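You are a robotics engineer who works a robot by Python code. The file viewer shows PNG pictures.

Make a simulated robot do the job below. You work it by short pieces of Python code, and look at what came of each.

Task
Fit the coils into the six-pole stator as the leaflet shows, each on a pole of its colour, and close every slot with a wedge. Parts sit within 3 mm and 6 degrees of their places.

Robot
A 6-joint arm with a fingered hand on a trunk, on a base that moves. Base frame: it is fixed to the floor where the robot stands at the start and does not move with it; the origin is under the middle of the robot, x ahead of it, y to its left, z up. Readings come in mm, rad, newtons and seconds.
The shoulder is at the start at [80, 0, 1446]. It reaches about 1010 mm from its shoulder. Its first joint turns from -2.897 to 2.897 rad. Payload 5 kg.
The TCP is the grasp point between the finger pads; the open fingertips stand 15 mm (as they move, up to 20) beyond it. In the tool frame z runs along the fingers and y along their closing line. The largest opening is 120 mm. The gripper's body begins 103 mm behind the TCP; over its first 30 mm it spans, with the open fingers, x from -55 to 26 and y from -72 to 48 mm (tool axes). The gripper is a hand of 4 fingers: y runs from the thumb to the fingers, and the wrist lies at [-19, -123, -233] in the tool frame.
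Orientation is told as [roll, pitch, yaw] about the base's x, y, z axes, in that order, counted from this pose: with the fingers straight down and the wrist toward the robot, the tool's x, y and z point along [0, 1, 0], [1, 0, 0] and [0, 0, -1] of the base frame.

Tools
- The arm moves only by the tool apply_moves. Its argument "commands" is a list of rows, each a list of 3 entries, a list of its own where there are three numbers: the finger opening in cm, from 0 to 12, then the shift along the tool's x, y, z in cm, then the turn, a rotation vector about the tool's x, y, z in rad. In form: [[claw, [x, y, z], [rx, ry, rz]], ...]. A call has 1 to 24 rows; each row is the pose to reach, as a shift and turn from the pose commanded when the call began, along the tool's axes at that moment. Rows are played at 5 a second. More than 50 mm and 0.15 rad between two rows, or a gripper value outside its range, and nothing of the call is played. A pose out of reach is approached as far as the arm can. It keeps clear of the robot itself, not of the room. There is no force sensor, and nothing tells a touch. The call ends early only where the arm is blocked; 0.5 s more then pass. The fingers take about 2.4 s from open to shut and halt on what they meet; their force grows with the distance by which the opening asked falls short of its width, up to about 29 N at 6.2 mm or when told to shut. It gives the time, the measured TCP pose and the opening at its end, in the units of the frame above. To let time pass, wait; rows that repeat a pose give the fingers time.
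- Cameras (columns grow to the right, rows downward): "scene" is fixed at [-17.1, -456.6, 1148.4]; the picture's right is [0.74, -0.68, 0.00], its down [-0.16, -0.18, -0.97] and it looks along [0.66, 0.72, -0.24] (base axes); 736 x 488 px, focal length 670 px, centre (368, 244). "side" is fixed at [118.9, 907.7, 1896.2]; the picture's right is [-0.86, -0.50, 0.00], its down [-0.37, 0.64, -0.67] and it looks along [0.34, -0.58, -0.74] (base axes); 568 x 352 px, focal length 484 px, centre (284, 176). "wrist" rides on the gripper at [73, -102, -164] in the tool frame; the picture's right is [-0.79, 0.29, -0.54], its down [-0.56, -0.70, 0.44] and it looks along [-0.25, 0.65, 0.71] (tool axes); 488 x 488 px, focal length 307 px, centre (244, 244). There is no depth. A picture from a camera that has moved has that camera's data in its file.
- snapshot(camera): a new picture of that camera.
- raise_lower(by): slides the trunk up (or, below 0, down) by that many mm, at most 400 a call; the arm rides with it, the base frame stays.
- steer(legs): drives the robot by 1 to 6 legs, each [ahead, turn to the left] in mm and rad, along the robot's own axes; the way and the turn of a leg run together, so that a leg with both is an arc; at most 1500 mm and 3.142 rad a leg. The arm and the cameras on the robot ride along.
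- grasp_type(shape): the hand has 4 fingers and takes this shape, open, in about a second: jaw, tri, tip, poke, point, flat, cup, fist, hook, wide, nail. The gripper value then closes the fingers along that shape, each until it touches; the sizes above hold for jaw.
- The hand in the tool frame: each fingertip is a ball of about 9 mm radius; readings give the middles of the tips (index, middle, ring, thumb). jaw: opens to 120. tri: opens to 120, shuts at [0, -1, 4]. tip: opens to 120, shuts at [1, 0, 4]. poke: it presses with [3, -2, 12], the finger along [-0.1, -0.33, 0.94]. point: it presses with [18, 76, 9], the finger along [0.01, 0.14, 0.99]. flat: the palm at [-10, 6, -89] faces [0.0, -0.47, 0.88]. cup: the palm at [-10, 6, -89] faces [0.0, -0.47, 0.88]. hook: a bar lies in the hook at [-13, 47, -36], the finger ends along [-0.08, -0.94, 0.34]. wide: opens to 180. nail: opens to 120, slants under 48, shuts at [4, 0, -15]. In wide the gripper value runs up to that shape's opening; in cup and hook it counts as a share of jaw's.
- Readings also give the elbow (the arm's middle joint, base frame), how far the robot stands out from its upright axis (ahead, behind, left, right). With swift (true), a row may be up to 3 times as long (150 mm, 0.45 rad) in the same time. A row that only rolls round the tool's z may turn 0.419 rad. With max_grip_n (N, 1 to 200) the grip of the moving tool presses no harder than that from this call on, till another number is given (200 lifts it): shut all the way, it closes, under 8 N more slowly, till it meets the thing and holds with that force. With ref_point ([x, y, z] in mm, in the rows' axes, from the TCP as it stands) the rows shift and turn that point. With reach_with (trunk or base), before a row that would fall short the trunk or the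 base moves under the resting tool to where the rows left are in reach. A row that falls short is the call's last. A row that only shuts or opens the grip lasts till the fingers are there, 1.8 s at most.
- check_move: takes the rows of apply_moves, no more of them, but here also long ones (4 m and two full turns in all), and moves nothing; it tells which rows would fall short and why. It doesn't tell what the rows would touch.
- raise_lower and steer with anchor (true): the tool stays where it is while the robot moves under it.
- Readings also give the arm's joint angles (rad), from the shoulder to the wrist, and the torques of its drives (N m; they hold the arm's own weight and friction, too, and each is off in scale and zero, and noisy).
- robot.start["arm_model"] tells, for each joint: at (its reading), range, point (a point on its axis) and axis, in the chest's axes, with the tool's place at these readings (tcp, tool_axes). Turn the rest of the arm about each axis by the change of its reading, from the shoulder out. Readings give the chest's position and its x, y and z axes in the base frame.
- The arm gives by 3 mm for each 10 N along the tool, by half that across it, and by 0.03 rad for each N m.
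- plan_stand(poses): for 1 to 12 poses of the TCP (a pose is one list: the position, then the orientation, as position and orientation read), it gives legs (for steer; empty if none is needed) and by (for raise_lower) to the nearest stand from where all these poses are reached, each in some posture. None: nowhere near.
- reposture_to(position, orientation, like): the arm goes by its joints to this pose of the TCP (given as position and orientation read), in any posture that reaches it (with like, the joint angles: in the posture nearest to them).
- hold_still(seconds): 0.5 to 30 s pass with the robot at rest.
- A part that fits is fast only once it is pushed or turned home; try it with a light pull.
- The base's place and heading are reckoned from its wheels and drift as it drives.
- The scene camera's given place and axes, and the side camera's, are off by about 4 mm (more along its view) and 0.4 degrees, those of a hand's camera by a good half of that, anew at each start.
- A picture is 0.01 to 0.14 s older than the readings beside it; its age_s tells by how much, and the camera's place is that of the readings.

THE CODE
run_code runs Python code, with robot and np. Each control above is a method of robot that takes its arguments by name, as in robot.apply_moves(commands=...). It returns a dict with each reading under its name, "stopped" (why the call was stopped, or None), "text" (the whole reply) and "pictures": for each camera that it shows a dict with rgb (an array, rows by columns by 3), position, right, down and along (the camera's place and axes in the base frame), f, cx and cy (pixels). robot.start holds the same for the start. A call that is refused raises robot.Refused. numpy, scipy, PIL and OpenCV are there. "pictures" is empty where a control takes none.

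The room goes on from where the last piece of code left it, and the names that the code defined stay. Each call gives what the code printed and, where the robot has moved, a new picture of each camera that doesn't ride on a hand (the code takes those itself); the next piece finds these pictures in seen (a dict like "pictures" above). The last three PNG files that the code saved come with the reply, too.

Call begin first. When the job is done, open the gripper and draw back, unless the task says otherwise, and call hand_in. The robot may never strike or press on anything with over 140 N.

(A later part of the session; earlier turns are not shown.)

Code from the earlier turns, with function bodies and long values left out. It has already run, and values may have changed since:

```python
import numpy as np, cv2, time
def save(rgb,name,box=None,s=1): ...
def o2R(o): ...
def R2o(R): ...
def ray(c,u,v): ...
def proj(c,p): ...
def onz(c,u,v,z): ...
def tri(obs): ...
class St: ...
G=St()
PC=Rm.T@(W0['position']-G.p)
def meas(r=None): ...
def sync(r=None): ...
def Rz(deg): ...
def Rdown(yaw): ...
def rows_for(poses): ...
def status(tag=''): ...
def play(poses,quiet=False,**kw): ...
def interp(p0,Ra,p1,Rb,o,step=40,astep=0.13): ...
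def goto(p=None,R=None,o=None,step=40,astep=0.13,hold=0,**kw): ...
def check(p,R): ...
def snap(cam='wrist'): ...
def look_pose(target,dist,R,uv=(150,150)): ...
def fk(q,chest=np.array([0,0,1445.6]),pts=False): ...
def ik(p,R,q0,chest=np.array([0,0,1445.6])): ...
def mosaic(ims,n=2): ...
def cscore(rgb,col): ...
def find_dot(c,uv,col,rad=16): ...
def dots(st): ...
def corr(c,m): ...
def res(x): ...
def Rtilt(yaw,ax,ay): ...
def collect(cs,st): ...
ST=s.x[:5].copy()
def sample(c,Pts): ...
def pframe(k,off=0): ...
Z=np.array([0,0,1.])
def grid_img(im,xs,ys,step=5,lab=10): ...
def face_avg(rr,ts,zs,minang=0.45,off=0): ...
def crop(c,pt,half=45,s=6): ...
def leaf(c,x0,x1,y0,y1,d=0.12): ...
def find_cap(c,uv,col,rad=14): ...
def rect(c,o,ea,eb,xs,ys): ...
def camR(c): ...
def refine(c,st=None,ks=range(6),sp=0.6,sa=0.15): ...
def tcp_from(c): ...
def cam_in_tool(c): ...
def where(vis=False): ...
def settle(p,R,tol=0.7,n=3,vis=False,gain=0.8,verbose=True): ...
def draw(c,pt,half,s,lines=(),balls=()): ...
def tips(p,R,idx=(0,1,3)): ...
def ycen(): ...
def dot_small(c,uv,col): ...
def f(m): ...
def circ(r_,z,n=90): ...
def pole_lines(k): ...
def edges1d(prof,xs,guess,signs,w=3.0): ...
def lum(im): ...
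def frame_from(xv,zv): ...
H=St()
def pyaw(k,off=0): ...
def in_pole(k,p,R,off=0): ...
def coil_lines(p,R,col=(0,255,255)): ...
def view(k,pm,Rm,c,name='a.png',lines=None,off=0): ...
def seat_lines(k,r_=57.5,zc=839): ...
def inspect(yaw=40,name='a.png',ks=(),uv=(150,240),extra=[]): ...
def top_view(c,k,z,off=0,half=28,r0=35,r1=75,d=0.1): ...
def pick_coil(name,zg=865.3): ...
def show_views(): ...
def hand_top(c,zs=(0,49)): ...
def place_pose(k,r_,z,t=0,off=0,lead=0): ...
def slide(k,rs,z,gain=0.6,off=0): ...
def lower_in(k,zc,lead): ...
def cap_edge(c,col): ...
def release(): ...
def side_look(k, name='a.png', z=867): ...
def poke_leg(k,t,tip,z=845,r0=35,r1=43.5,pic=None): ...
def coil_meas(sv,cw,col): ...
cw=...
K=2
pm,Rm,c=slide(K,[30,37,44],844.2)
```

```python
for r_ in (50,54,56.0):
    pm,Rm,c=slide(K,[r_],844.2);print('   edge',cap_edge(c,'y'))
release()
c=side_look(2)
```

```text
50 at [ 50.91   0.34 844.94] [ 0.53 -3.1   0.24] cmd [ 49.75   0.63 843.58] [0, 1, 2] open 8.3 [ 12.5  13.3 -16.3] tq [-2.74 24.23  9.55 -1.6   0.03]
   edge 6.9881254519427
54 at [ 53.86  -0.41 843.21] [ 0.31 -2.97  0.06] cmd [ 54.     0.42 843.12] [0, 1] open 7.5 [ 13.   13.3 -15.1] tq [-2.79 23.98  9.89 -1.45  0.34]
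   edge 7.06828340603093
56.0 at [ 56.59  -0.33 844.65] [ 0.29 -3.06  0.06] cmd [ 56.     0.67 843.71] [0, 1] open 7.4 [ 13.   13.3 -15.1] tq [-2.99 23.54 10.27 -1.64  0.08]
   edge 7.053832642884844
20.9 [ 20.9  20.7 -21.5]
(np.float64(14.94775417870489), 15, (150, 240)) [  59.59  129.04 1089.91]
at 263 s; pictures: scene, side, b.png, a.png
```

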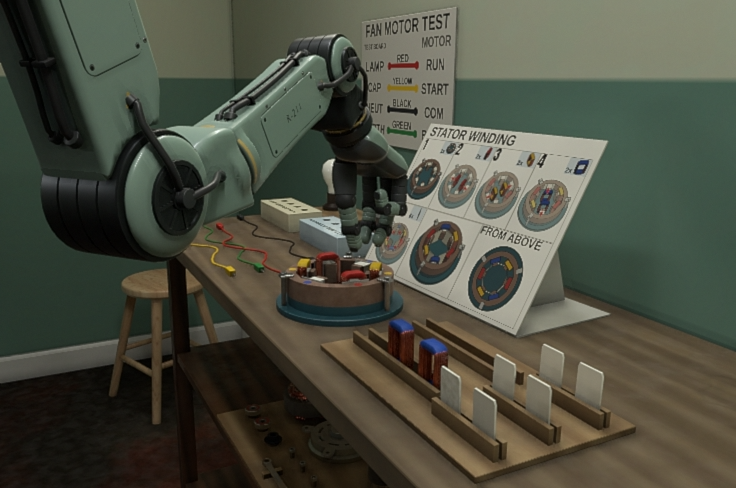

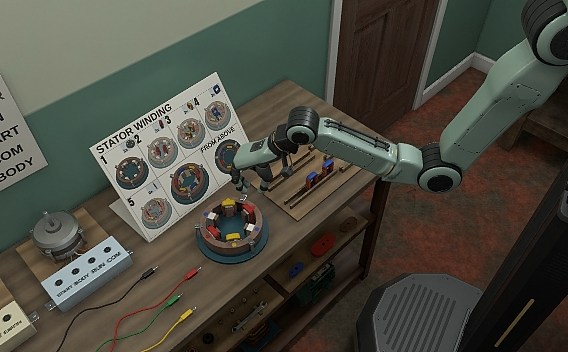

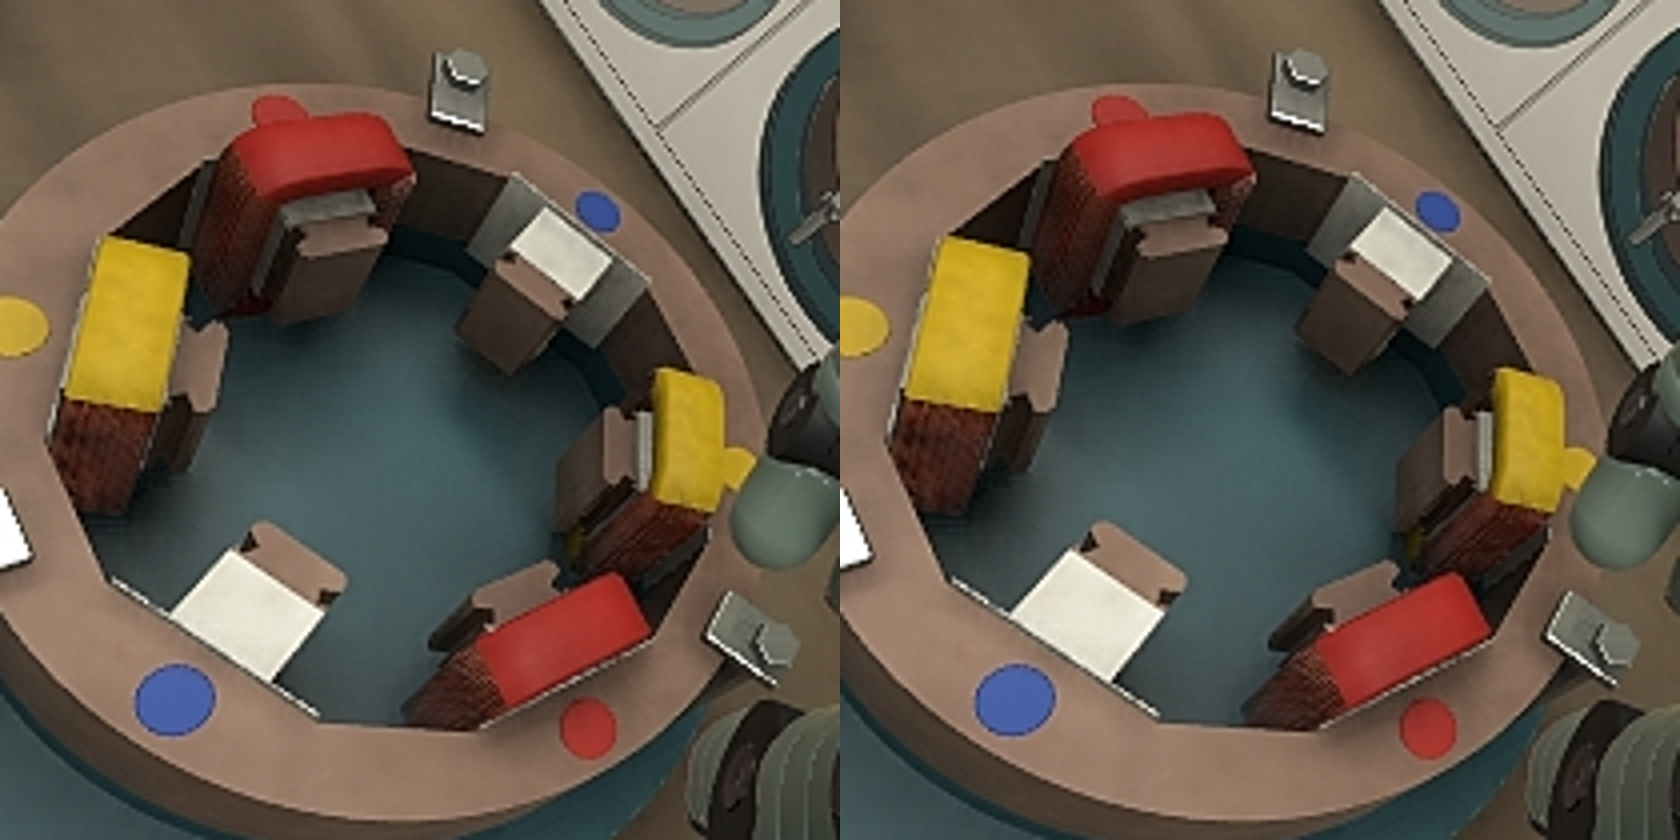

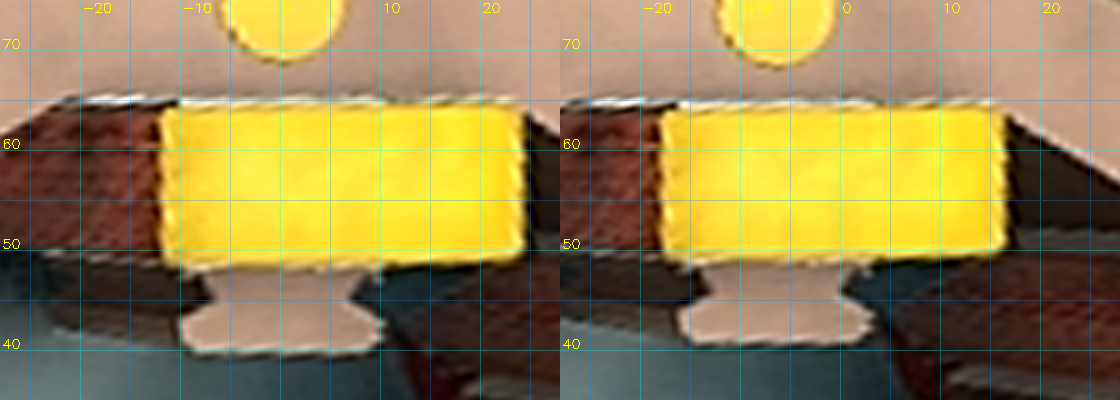

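```python
pick_coil('b1',865.8)
if G.last['opening']>3:
    sv,cw=show_views();px,py,ez=coil_meas(sv,cw,'b')
```

```text
settle 0 [ 0.37 -0.24 -0.63] [ 0.08 -0.01 -0.06] None
  settle 1 [ 0.15 -0.17 -0.62] [ 0.07 -0.   -0.07] None
  settle 2 [-0.74 -0.38  1.14] [-0.11  0.06  0.29] None
  settle 3 [0.13 0.54 0.56] [-0.11  0.16  0.24] None
 t 269.5 pos [518.   64.1 864.6] ori [  0.06  -0.17 -15.41] open 9.7 dp [ 0.3   0.93 -0.64] dR [ 0.12  0.09 -0.18] stopped None
9.4 [[11.7, 15.0, 5.8], [-11.4, 13.2, 5.5], [-33.2, -6.6, -76.8], [1.0, -14.3, 3.5]]
[0, 2, 3] [[10.8, 14.3, 5.3], [-11.4, 13.2, 5.5], [-34.1, -5.3, -78.0], [-0.4, -14.1, 4.5]]
[2, 3, 4] [[10.8, 14.3, 5.3], [-11.9, 14.3, 5.7], [-34.1, -5.3, -78.0], [-0.4, -14.1, 4.5]]
26 [-22.36 -11.46  11.03  18.85] [-7.39  6.24]
30 [-19.15 -11.67  11.09  18.7 ] [-8.06  6.2 ]
34 [-19.21 -11.69  10.99  18.69] [-8.06  5.96]
38 [-19.42 -11.67  11.03  18.66] [-8.28  5.49]
42 [-19.26 -11.74  10.9   18.63] [-8.53  5.28]
x at z=28: -0.33 slope -0.6 deg; y: -0.73 slope -3.7 deg; bottom edge [58.37]
at 276 s; pictures: scene, side, c.png, a.png
```

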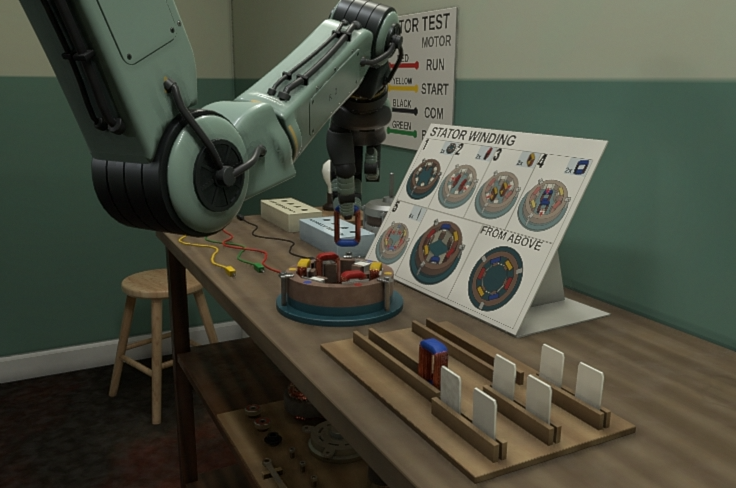

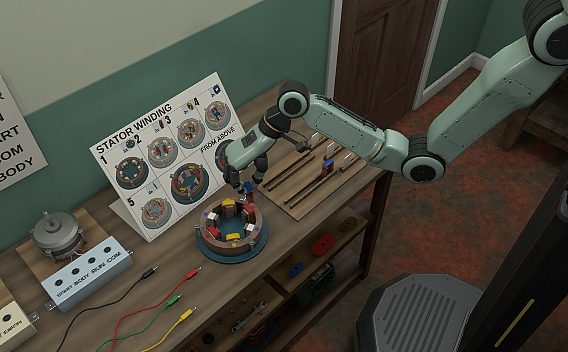

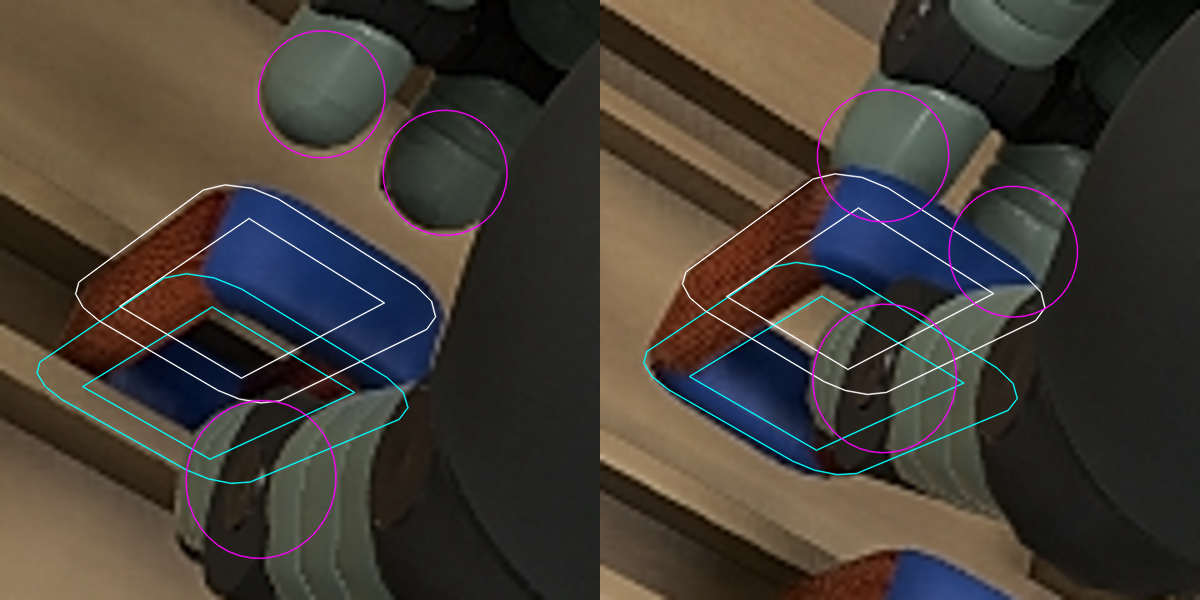

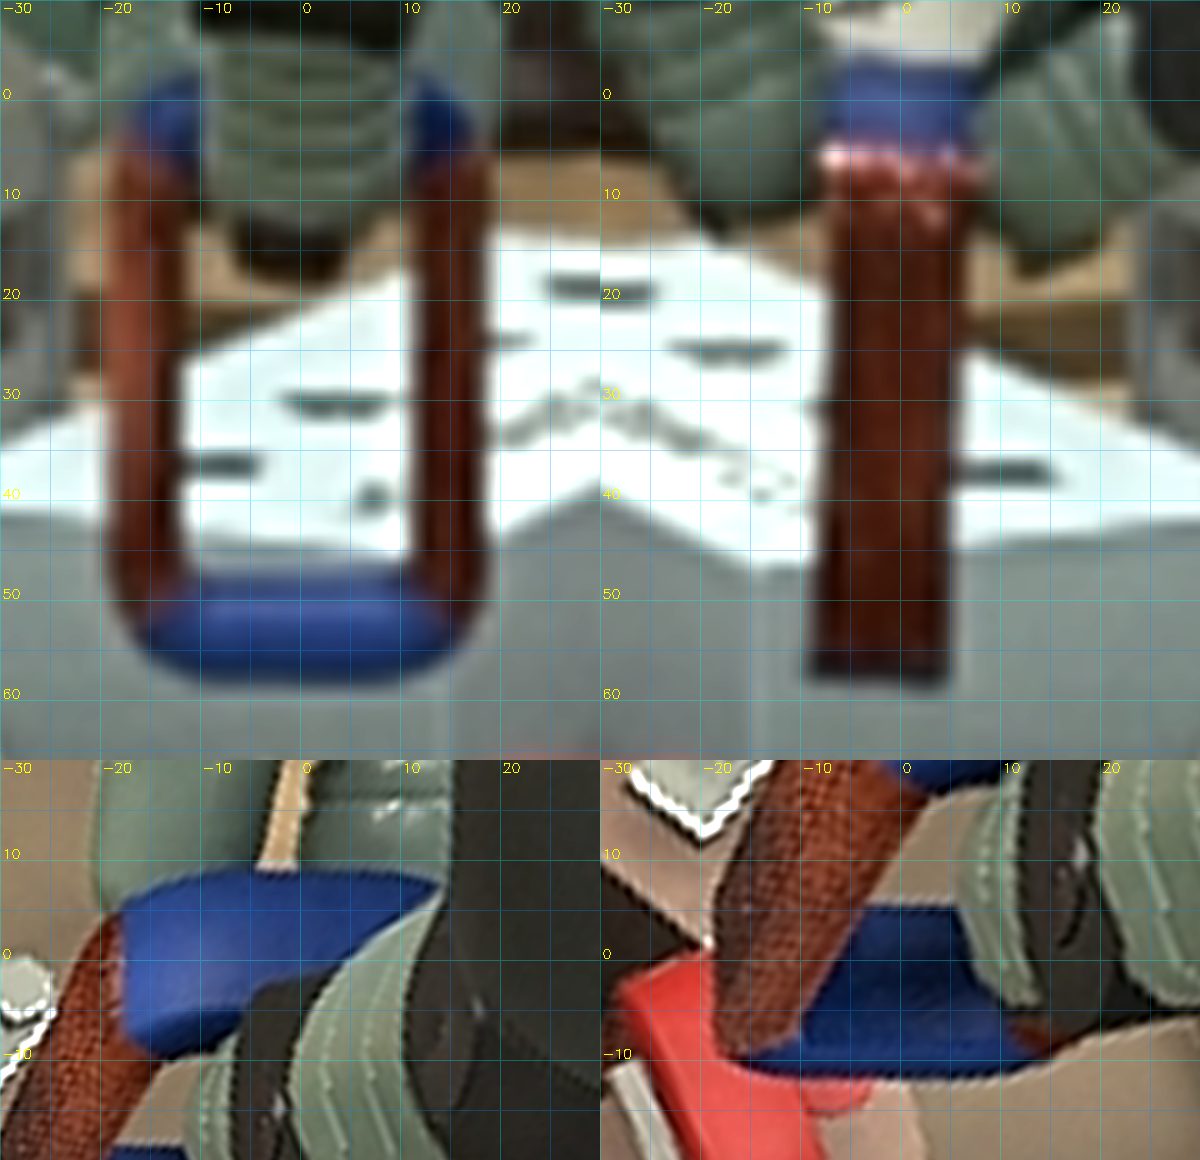

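```python
H.R=frame_from([1,0.008,0],[-0.005,-0.059,1]);H.p=np.array([-0.3,-0.8,27.3])
K=3
pm,Rm,c=lower_in(K,844.2,3.0)
pm,Rm,c=slide(K,[30,37,44],844.2)
print(cap_edge(cw[0],'b'),cap_edge(c,'b'))
view(K,pm,Rm,c)
```

```text
[605.29 307.61 935.31] 10.270164506574503 [-0.05 -0.01 -1.  ]
  settle 0 [-0.73 -0.23 -1.15] [-0.3  -0.09 -0.21] [2, 3]
  settle 1 [-0.32  0.1   0.64] [0.03 0.15 0.23] [2, 3]
  settle 0 [ 0.11 -0.57  0.56] [0.08 0.17 0.24] [2, 3]
  settle 1 [ 0.11 -0.62  0.05] [0.04 0.24 0.26] [2, 3]
  settle 2 [0.05 0.05 0.29] [-0.37 -0.22 -0.31] [2, 3]
30 at [ 29.5    0.35 844.56] [-0.38 -3.18  0.25] cmd [ 30.29   1.17 843.94] [2, 3] open 9.1 [ 14.   14.1 -14.7] tq [-2.56 17.23 11.5  -0.47  1.54]
37 at [ 36.79  -0.03 843.87] [-0.27 -3.23  0.2 ] cmd [ 37.39   0.97 843.72] [2, 3] open 9.1 [ 14.   14.1 -14.7] tq [-3.26 17.37 11.21 -0.46  1.56]
44 at [ 43.18  -0.07 844.28] [-0.19 -2.95  0.26] cmd [ 44.3    0.98 843.92] [2, 3] open 9.2 [ 14.   14.1 -14.7] tq [-3.24 16.15 11.33 -0.37  1.6 ]
8.204009083470098 7.626017433673944
at 284 s; pictures: scene, side, a.png
```

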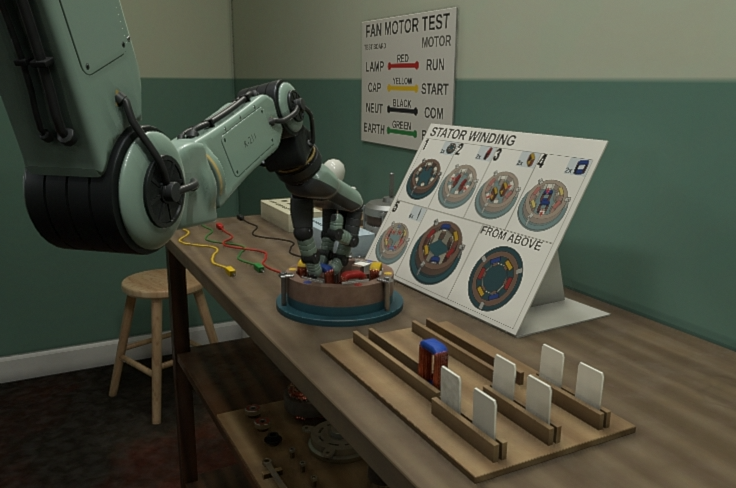

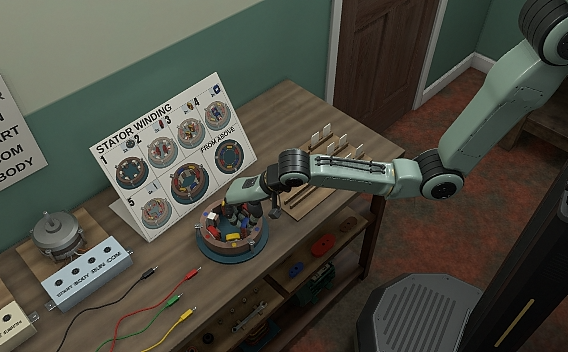

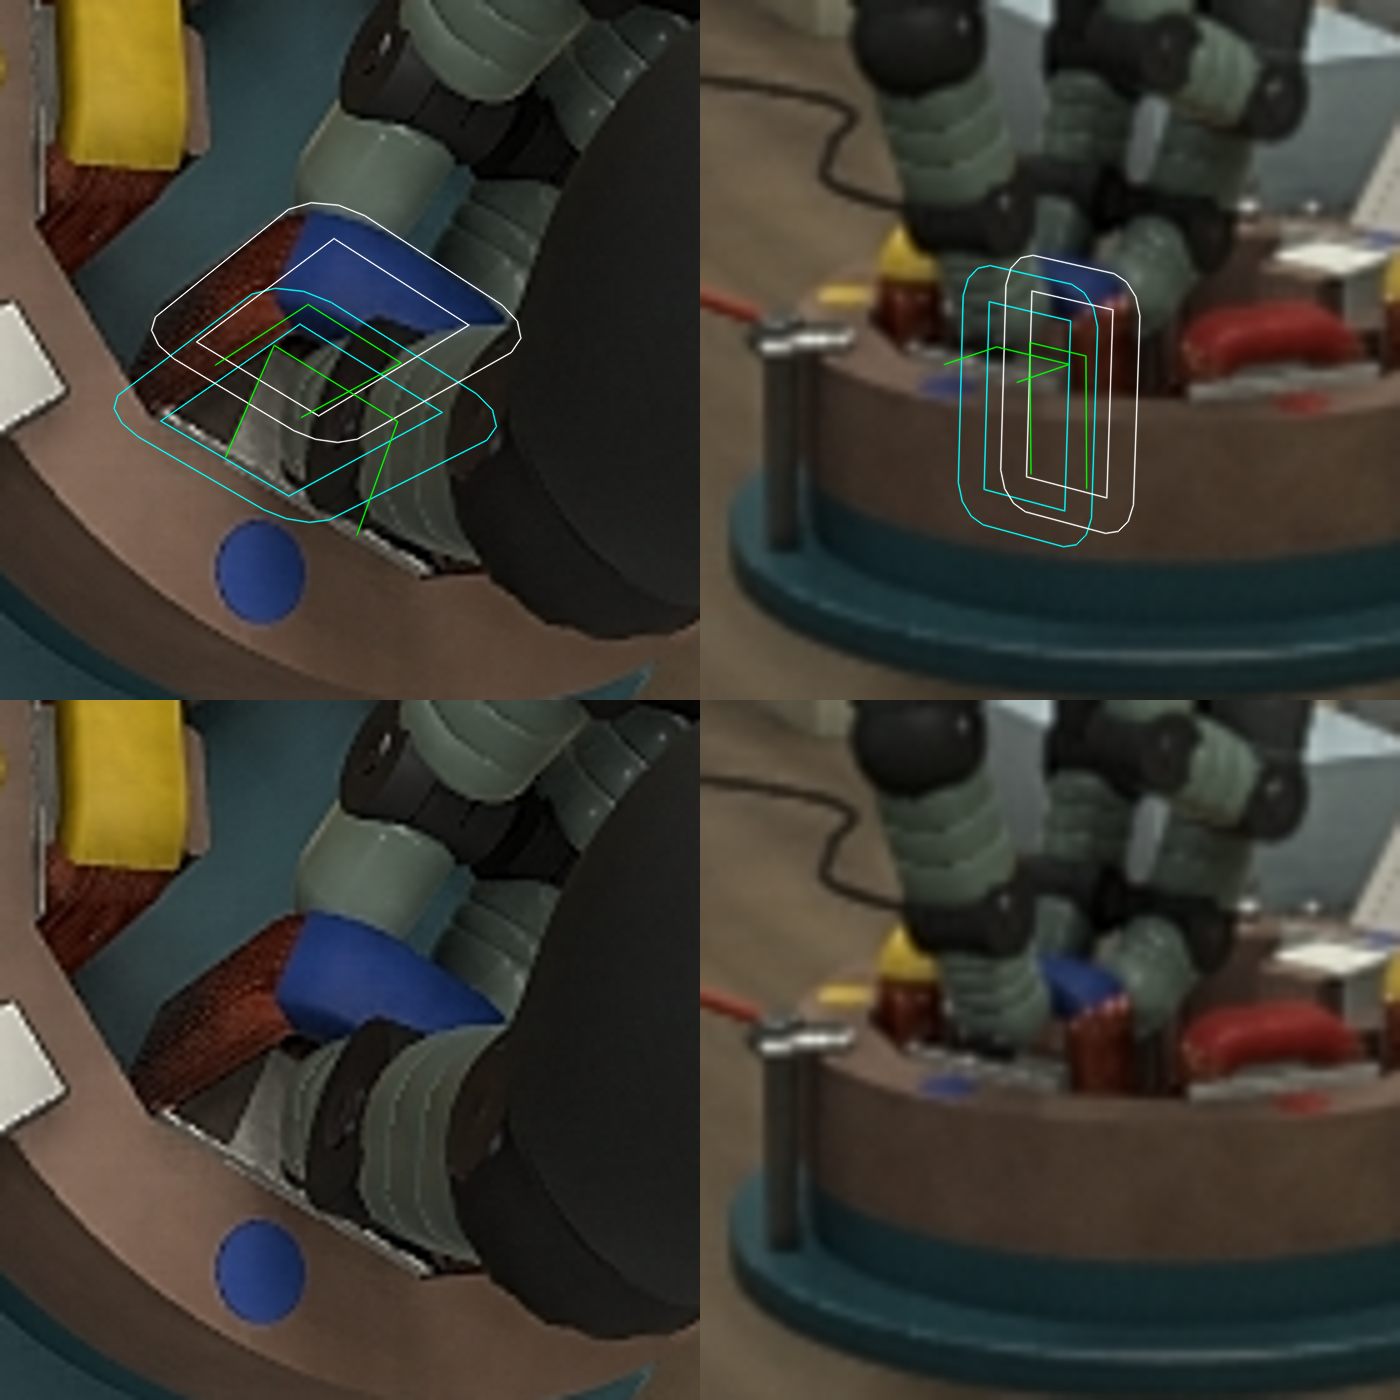

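```python
for r_ in (50,54.5,57.2):
    pm,Rm,c=slide(K,[r_],844.2);print('   edge',cap_edge(c,'b'))
release()
c=side_look(3)
```

```text
50 at [ 49.83  -0.23 844.57] [-0.26 -3.27  0.3 ] cmd [ 50.56   1.02 843.88] [2, 3] open 9.1 [ 14.   14.1 -14.7] tq [-2.99 16.67 11.15 -0.31  1.55]
   edge 7.585734428852654
54.5 at [ 54.33   0.07 845.17] [-0.17 -2.98  0.28] cmd [ 54.5    1.16 843.66] [2] open 9.0 [ 13.4  13.6 -14.2] tq [-3.08 15.86 11.21 -0.45  1.54]
   edge 7.707816278219095
57.2 at [ 56.65   0.43 844.36] [-0.17 -3.18  0.26] cmd [ 57.2    1.15 843.47] [2] open 9.0 [ 13.4  13.6 -14.2] tq [-3.12 15.45 11.6  -0.59  1.57]
   edge 7.720057655408859
24.9 [ 20.4  20.9 -22.9]
(np.float64(14.947754178704898), 75, (150, 240)) [  57.47  129.25 1089.68]
at 292 s; pictures: scene, side, b.png, a.png
```

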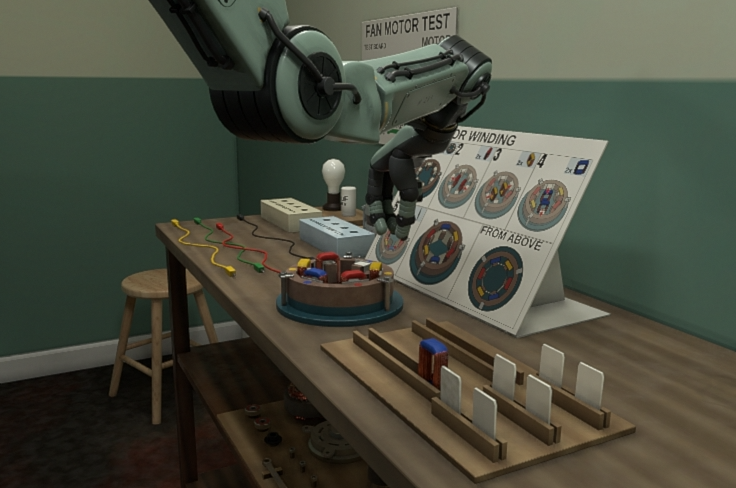

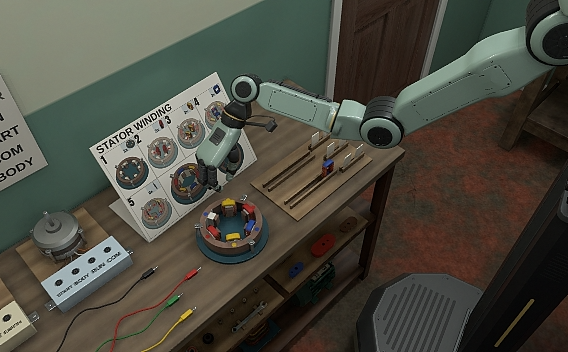

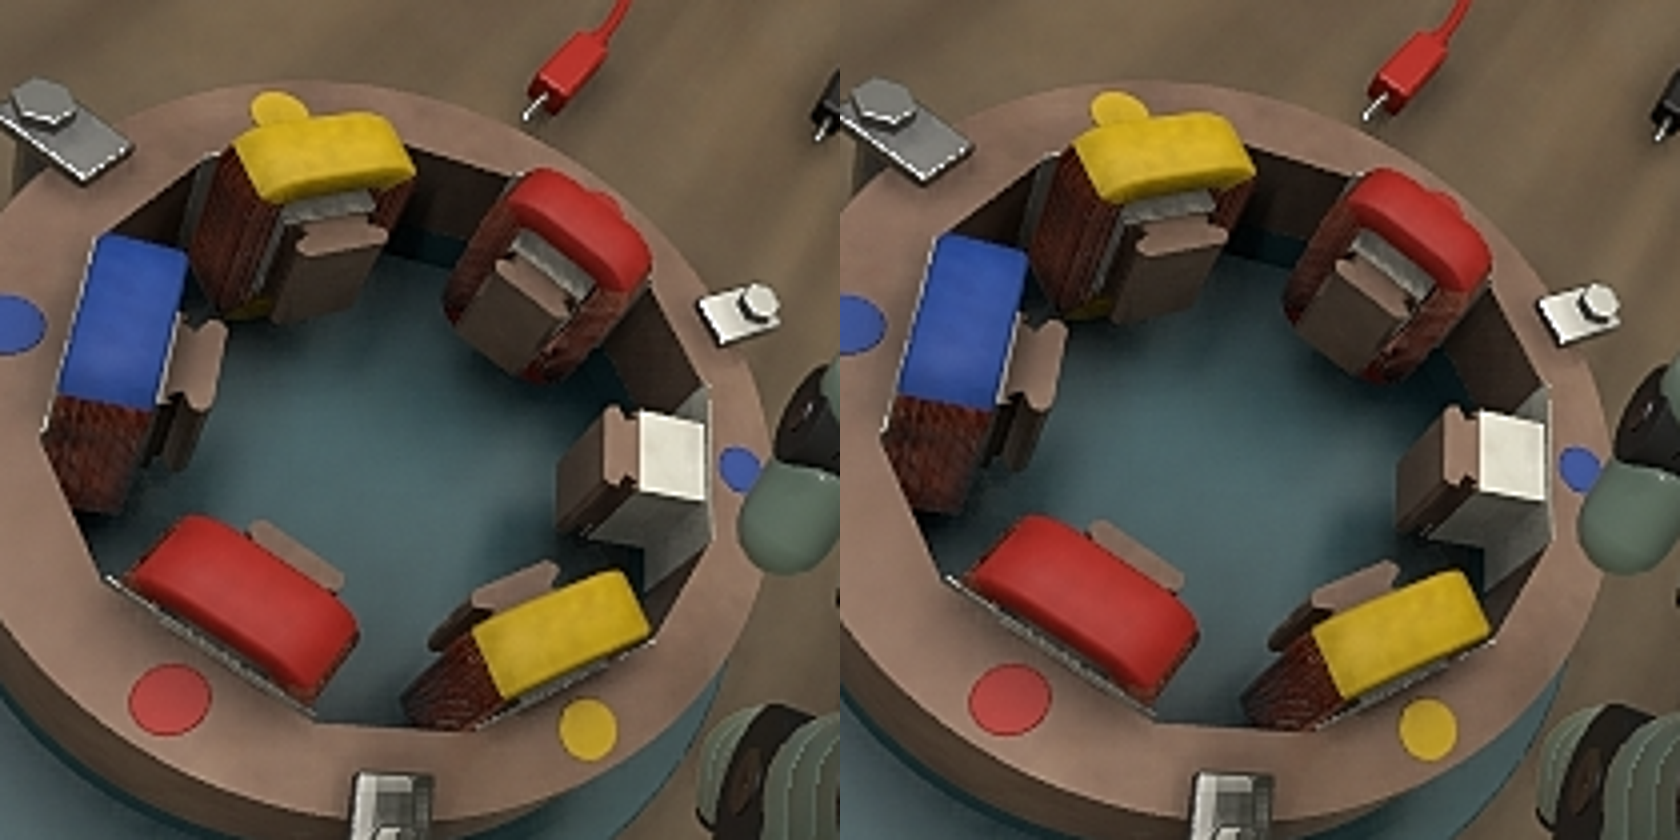

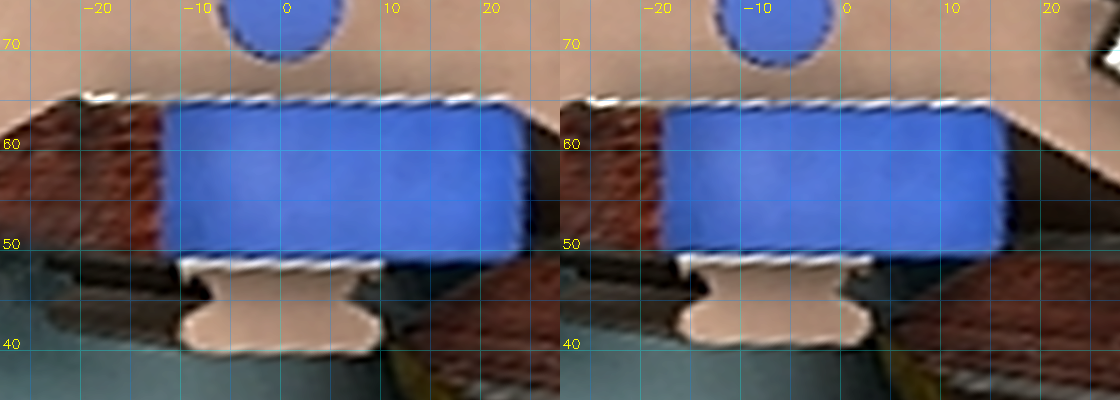

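```python
pick_coil('b2',865.8)
if G.last['opening']>3:
    sv,cw=show_views();px,py,ez=coil_meas(sv,cw,'b')
```

```text
settle 0 [0.15 0.92 0.32] [-0.05 -0.14 -0.16] None
  settle 1 [ 0.36 -1.5  -0.5 ] [0.25 0.26 0.35] None
  settle 2 [-0.58  1.71 -0.1 ] [-0.1  -0.11 -0.15] None
  settle 3 [ 1.21 -0.3   0.21] [-0.07 -0.24 -0.14] None
 t 301.9 pos [499.   -3.2 864.1] ori [  0.06  -0.06 -15.01] open 13.5 dp [-0.1   0.55 -1.74] dR [0.12 0.21 0.28] stopped None
12.8 [[10.2, 12.2, 4.5], [-12.4, 12.0, 4.2], [-32.9, -5.6, -77.5], [-0.4, -16.9, 3.1]]
[0, 2, 3] [[10.2, 12.2, 4.5], [-12.4, 12.0, 4.2], [-32.9, -5.6, -77.5], [-0.4, -16.9, 3.1]]
[2, 3, 4] [[10.2, 12.2, 4.5], [-12.4, 12.0, 4.2], [-32.9, -5.6, -77.5], [-0.4, -16.9, 3.1]]
26 [-22.43 -11.5   11.05  18.64] [-8.73  4.96]
30 [-19.41 -11.75  11.21  18.49] [-8.81  4.99]
34 [-19.38 -11.79  11.03  18.5 ] [-8.71  5.  ]
38 [-19.43 -11.74  10.87  18.51] [-8.87  5.02]
42 [-19.33 -11.83  10.92  18.5 ] [-8.73  5.01]
x at z=28: -0.41 slope -0.6 deg; y: -1.89 slope 0.1 deg; bottom edge [58.69]
at 309 s; pictures: scene, side, c.png, a.png
```

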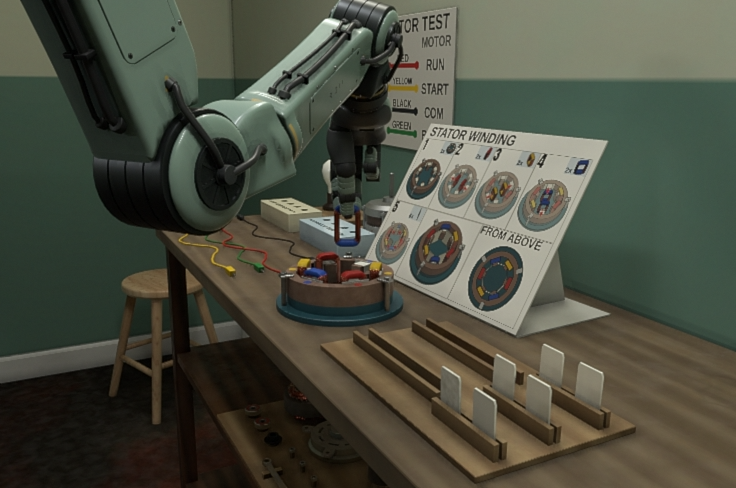

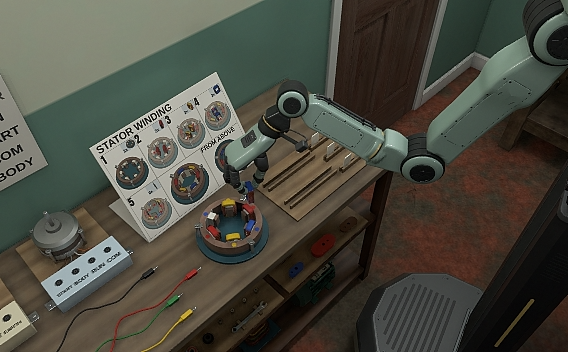

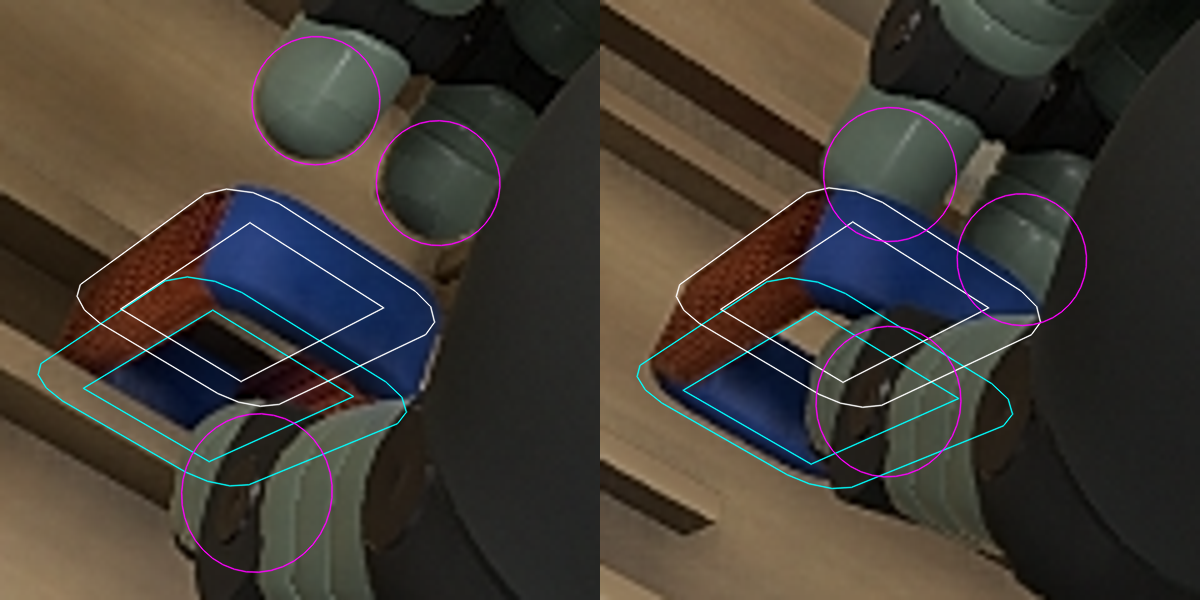

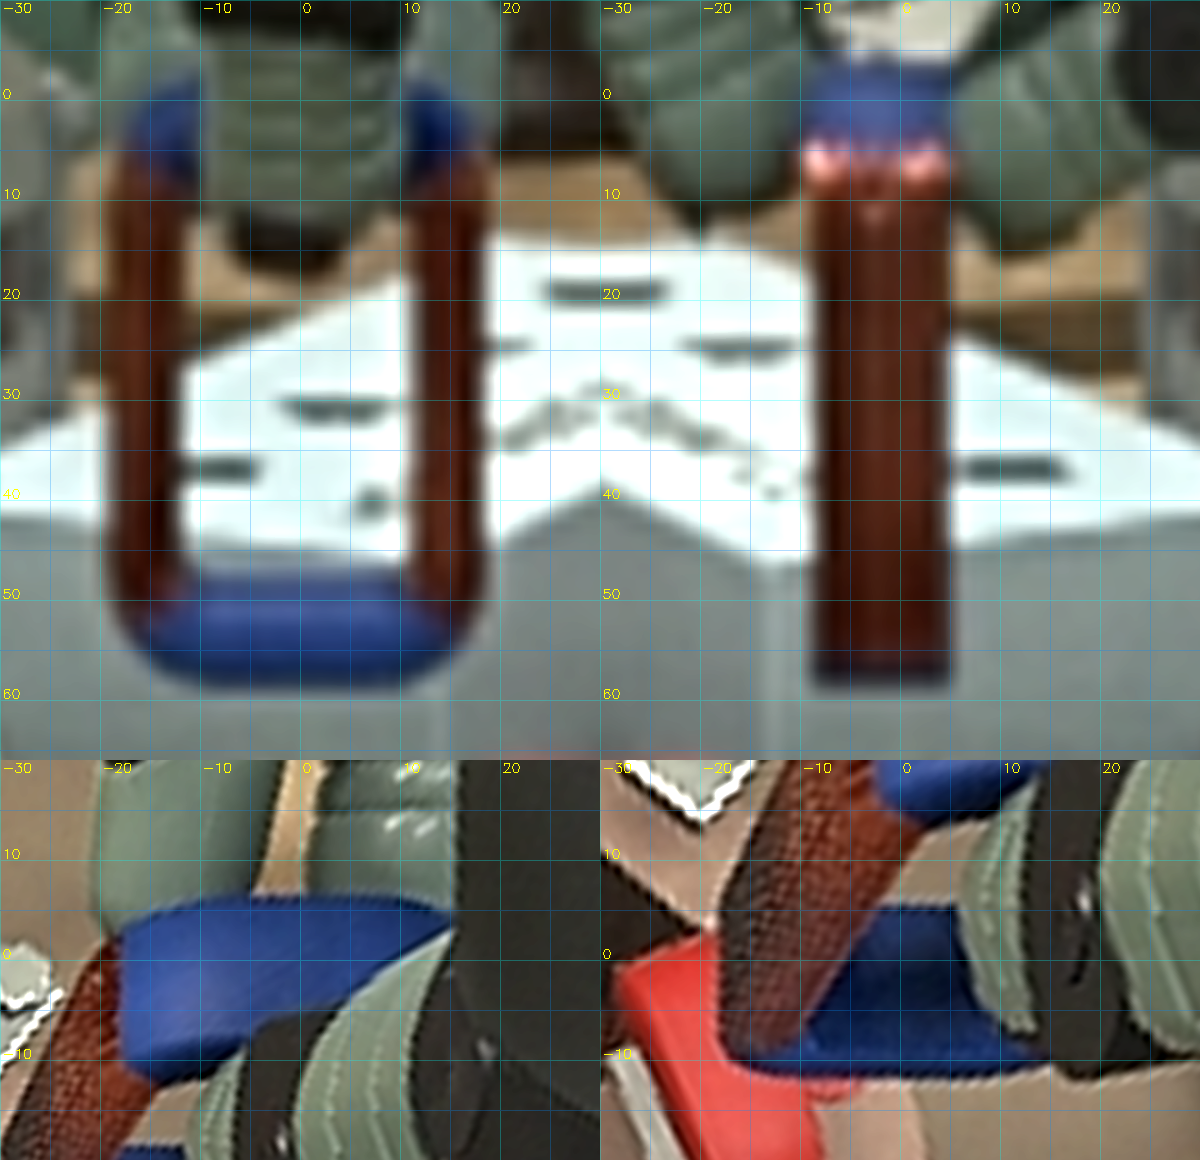

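```python
H.R=frame_from([1,0.0,0],[-0.006,0.0,1]);H.p=np.array([-0.4,-1.9,27.6])
K=0
pm,Rm,c=lower_in(K,844,2.5)
pm,Rm,c=slide(K,[30,37,44],844)
print(cap_edge(cw[0],'b'),cap_edge(c,'b'))
view(K,pm,Rm,c)
```

```text
[656.52 316.97 935.66] 10.270164506574488 [ 0.04  0.01 -1.  ]
  settle 0 [ 0.18 -0.92 -0.84] [ 0.04  0.21 -0.11] [2]
  settle 0 [-0.38 -0.95  0.24] [-0.03  0.16 -0.26] [2]
  settle 1 [-0.26  0.81 -0.91] [-0.07  0.19  0.23] [2]
  settle 2 [ 0.37 -1.38 -0.8 ] [-0.01 -0.45 -0.2 ] [2]
  settle 3 [-0.21  0.17  0.73] [ 0.03 -0.47 -0.09] [2]
30 at [ 30.35  -0.61 843.45] [ 0.04 -2.17  0.05] cmd [ 29.82  -1.16 842.97] [2] open 12.2 [ 12.2  12.  -16.9] tq [-2.69 19.87 11.65 -0.5   1.63]
37 at [ 36.63   0.1  844.36] [ 0.07 -2.2  -0.01] cmd [ 36.74  -1.03 843.08] [2] open 12.1 [ 12.2  12.  -16.9] tq [-2.59 20.26 11.45 -0.54  1.56]
44 at [ 43.74   0.55 843.77] [ 0.14 -2.06  0.08] cmd [ 44.05  -1.05 843.01] [1] open 12.1 [ 12.2  12.  -16.9] tq [-3.16 21.19 11.89 -0.63  1.48]
5.708972030857816 5.391876830094195
at 317 s; pictures: scene, side, a.png
```

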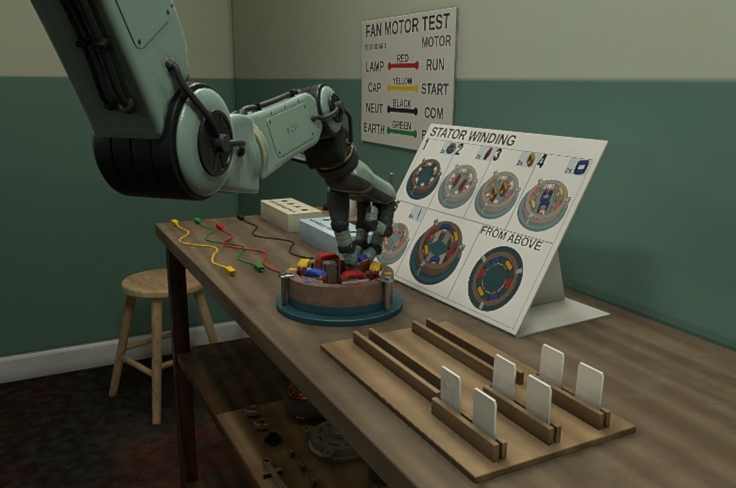

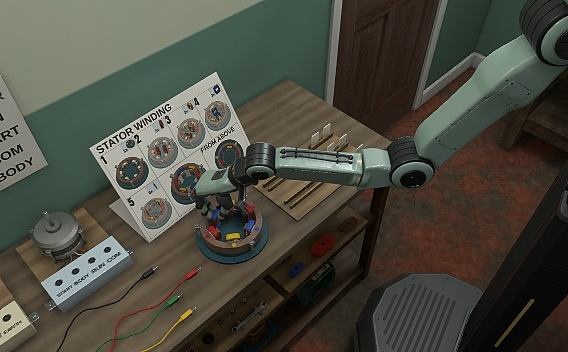

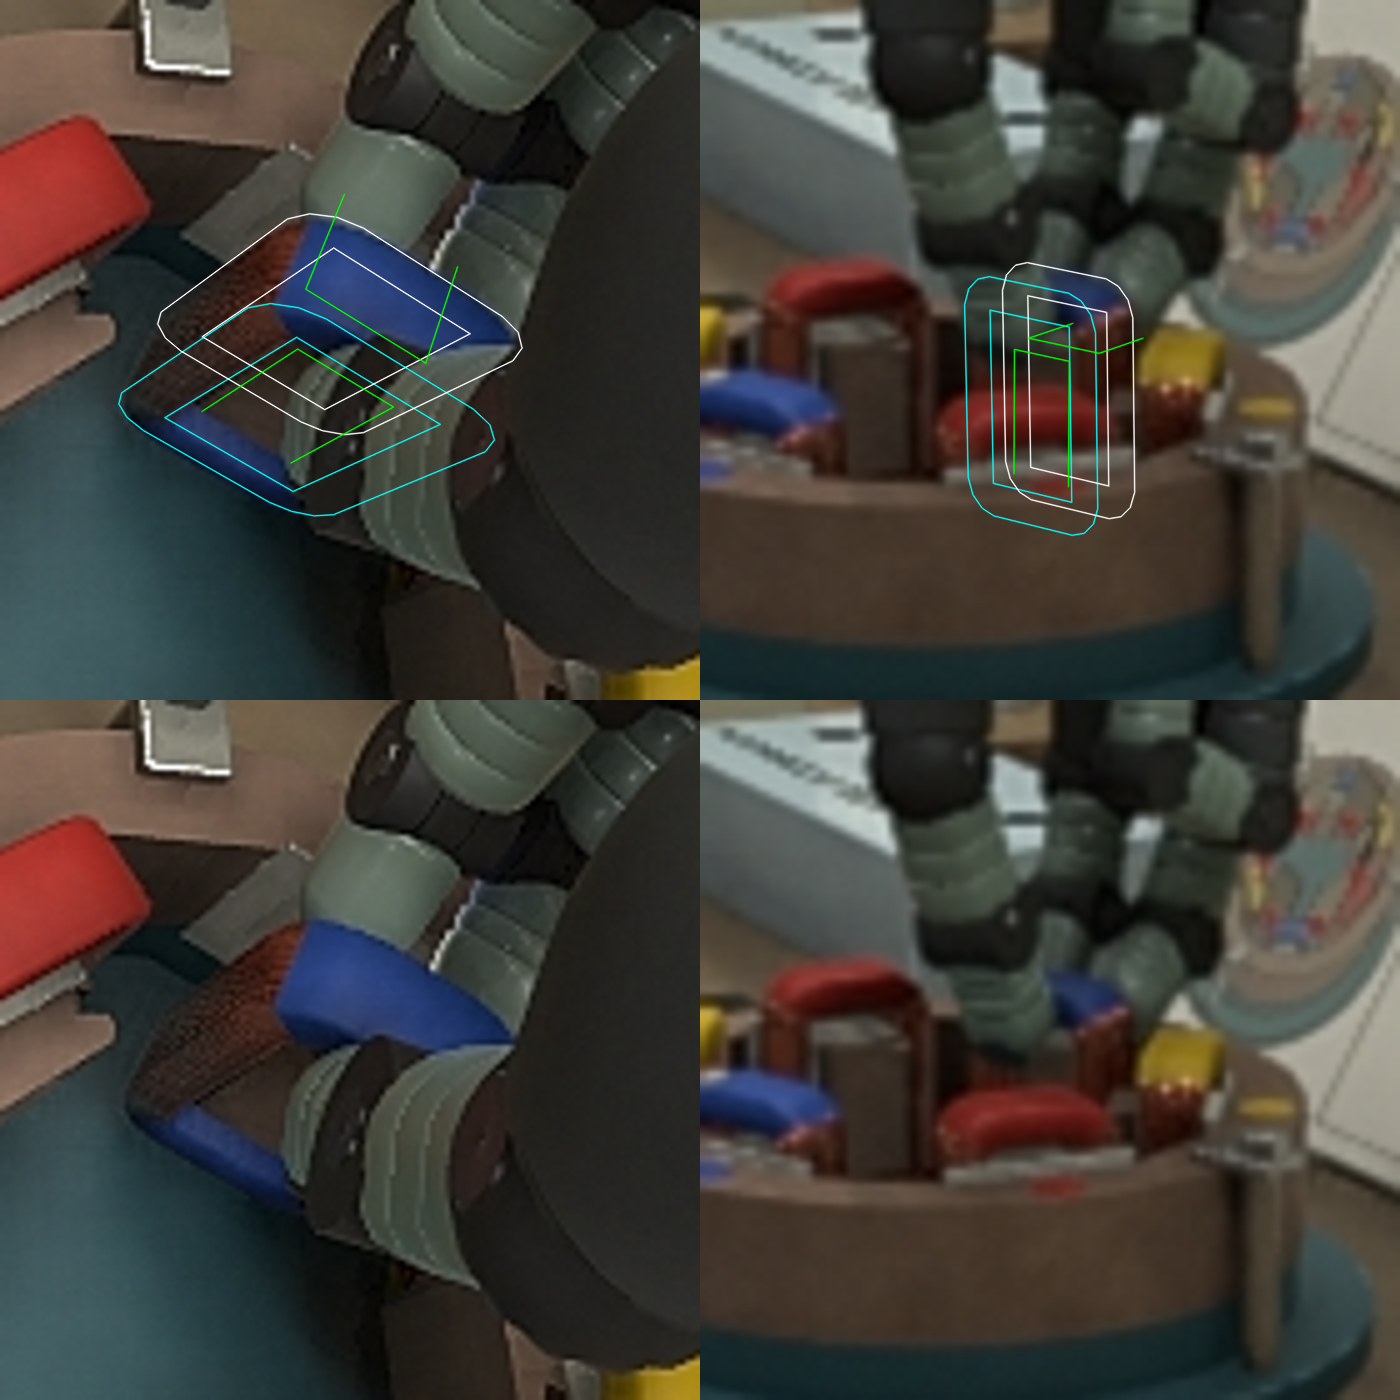

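```python
for r_ in (50,54.5,57.2):
    pm,Rm,c=slide(K,[r_],844);print('   edge',cap_edge(c,'b'))
release()
def look_at(p,R,name=None):
    if G.p[2]<915: goto([G.p[0],G.p[1],925],quiet=True)
    goto(p,R,hold=1,quiet=True);pm,Rm,c=where(True);return c
R=Rdown(100);p=np.array([715,275,925]);o,er,et=pframe(0);print((p+R@PC-o)@er)
c=look_at(p,R);print(np.stack([er,et,Z])@(c['position']-o),c['nd'])
save(np.hstack([top_view(c,0,zz) for zz in (855,867)]),'a.png');save(crop(c,[ST[0],ST[1],850],105,4),'b.png')
```

```text
50 at [ 49.91  -0.12 843.17] [ 0.02 -2.11  0.1 ] cmd [ 50.16  -1.16 843.06] [1] open 11.8 [ 12.2  13.3 -17.6] tq [-2.45 21.19 11.68 -0.54  1.55]
   edge 5.24392816017225
54.5 at [ 54.05  -0.72 844.54] [ 0.17 -2.05  0.1 ] cmd [ 54.5   -1.14 843.22] [1] open 11.6 [ 12.2  13.  -17.6] tq [-1.98 21.58 11.36 -0.69  1.51]
   edge 5.2134612044239805
57.2 at [ 56.7   -0.71 843.86] [ 0.01 -1.91  0.03] cmd [ 57.2   -0.99 843.11] [1] open 11.5 [ 12.2  13.  -17.6] tq [-1.89 21.29 11.8  -0.81  1.7 ]
   edge 5.222491222866214
24.2 [ 20.5  22.2 -23.3]
3.4472699478709297
[   6.61 -150.26 1090.12] [0, 4, 5]
at 327 s; pictures: scene, side, a.png, b.png
```

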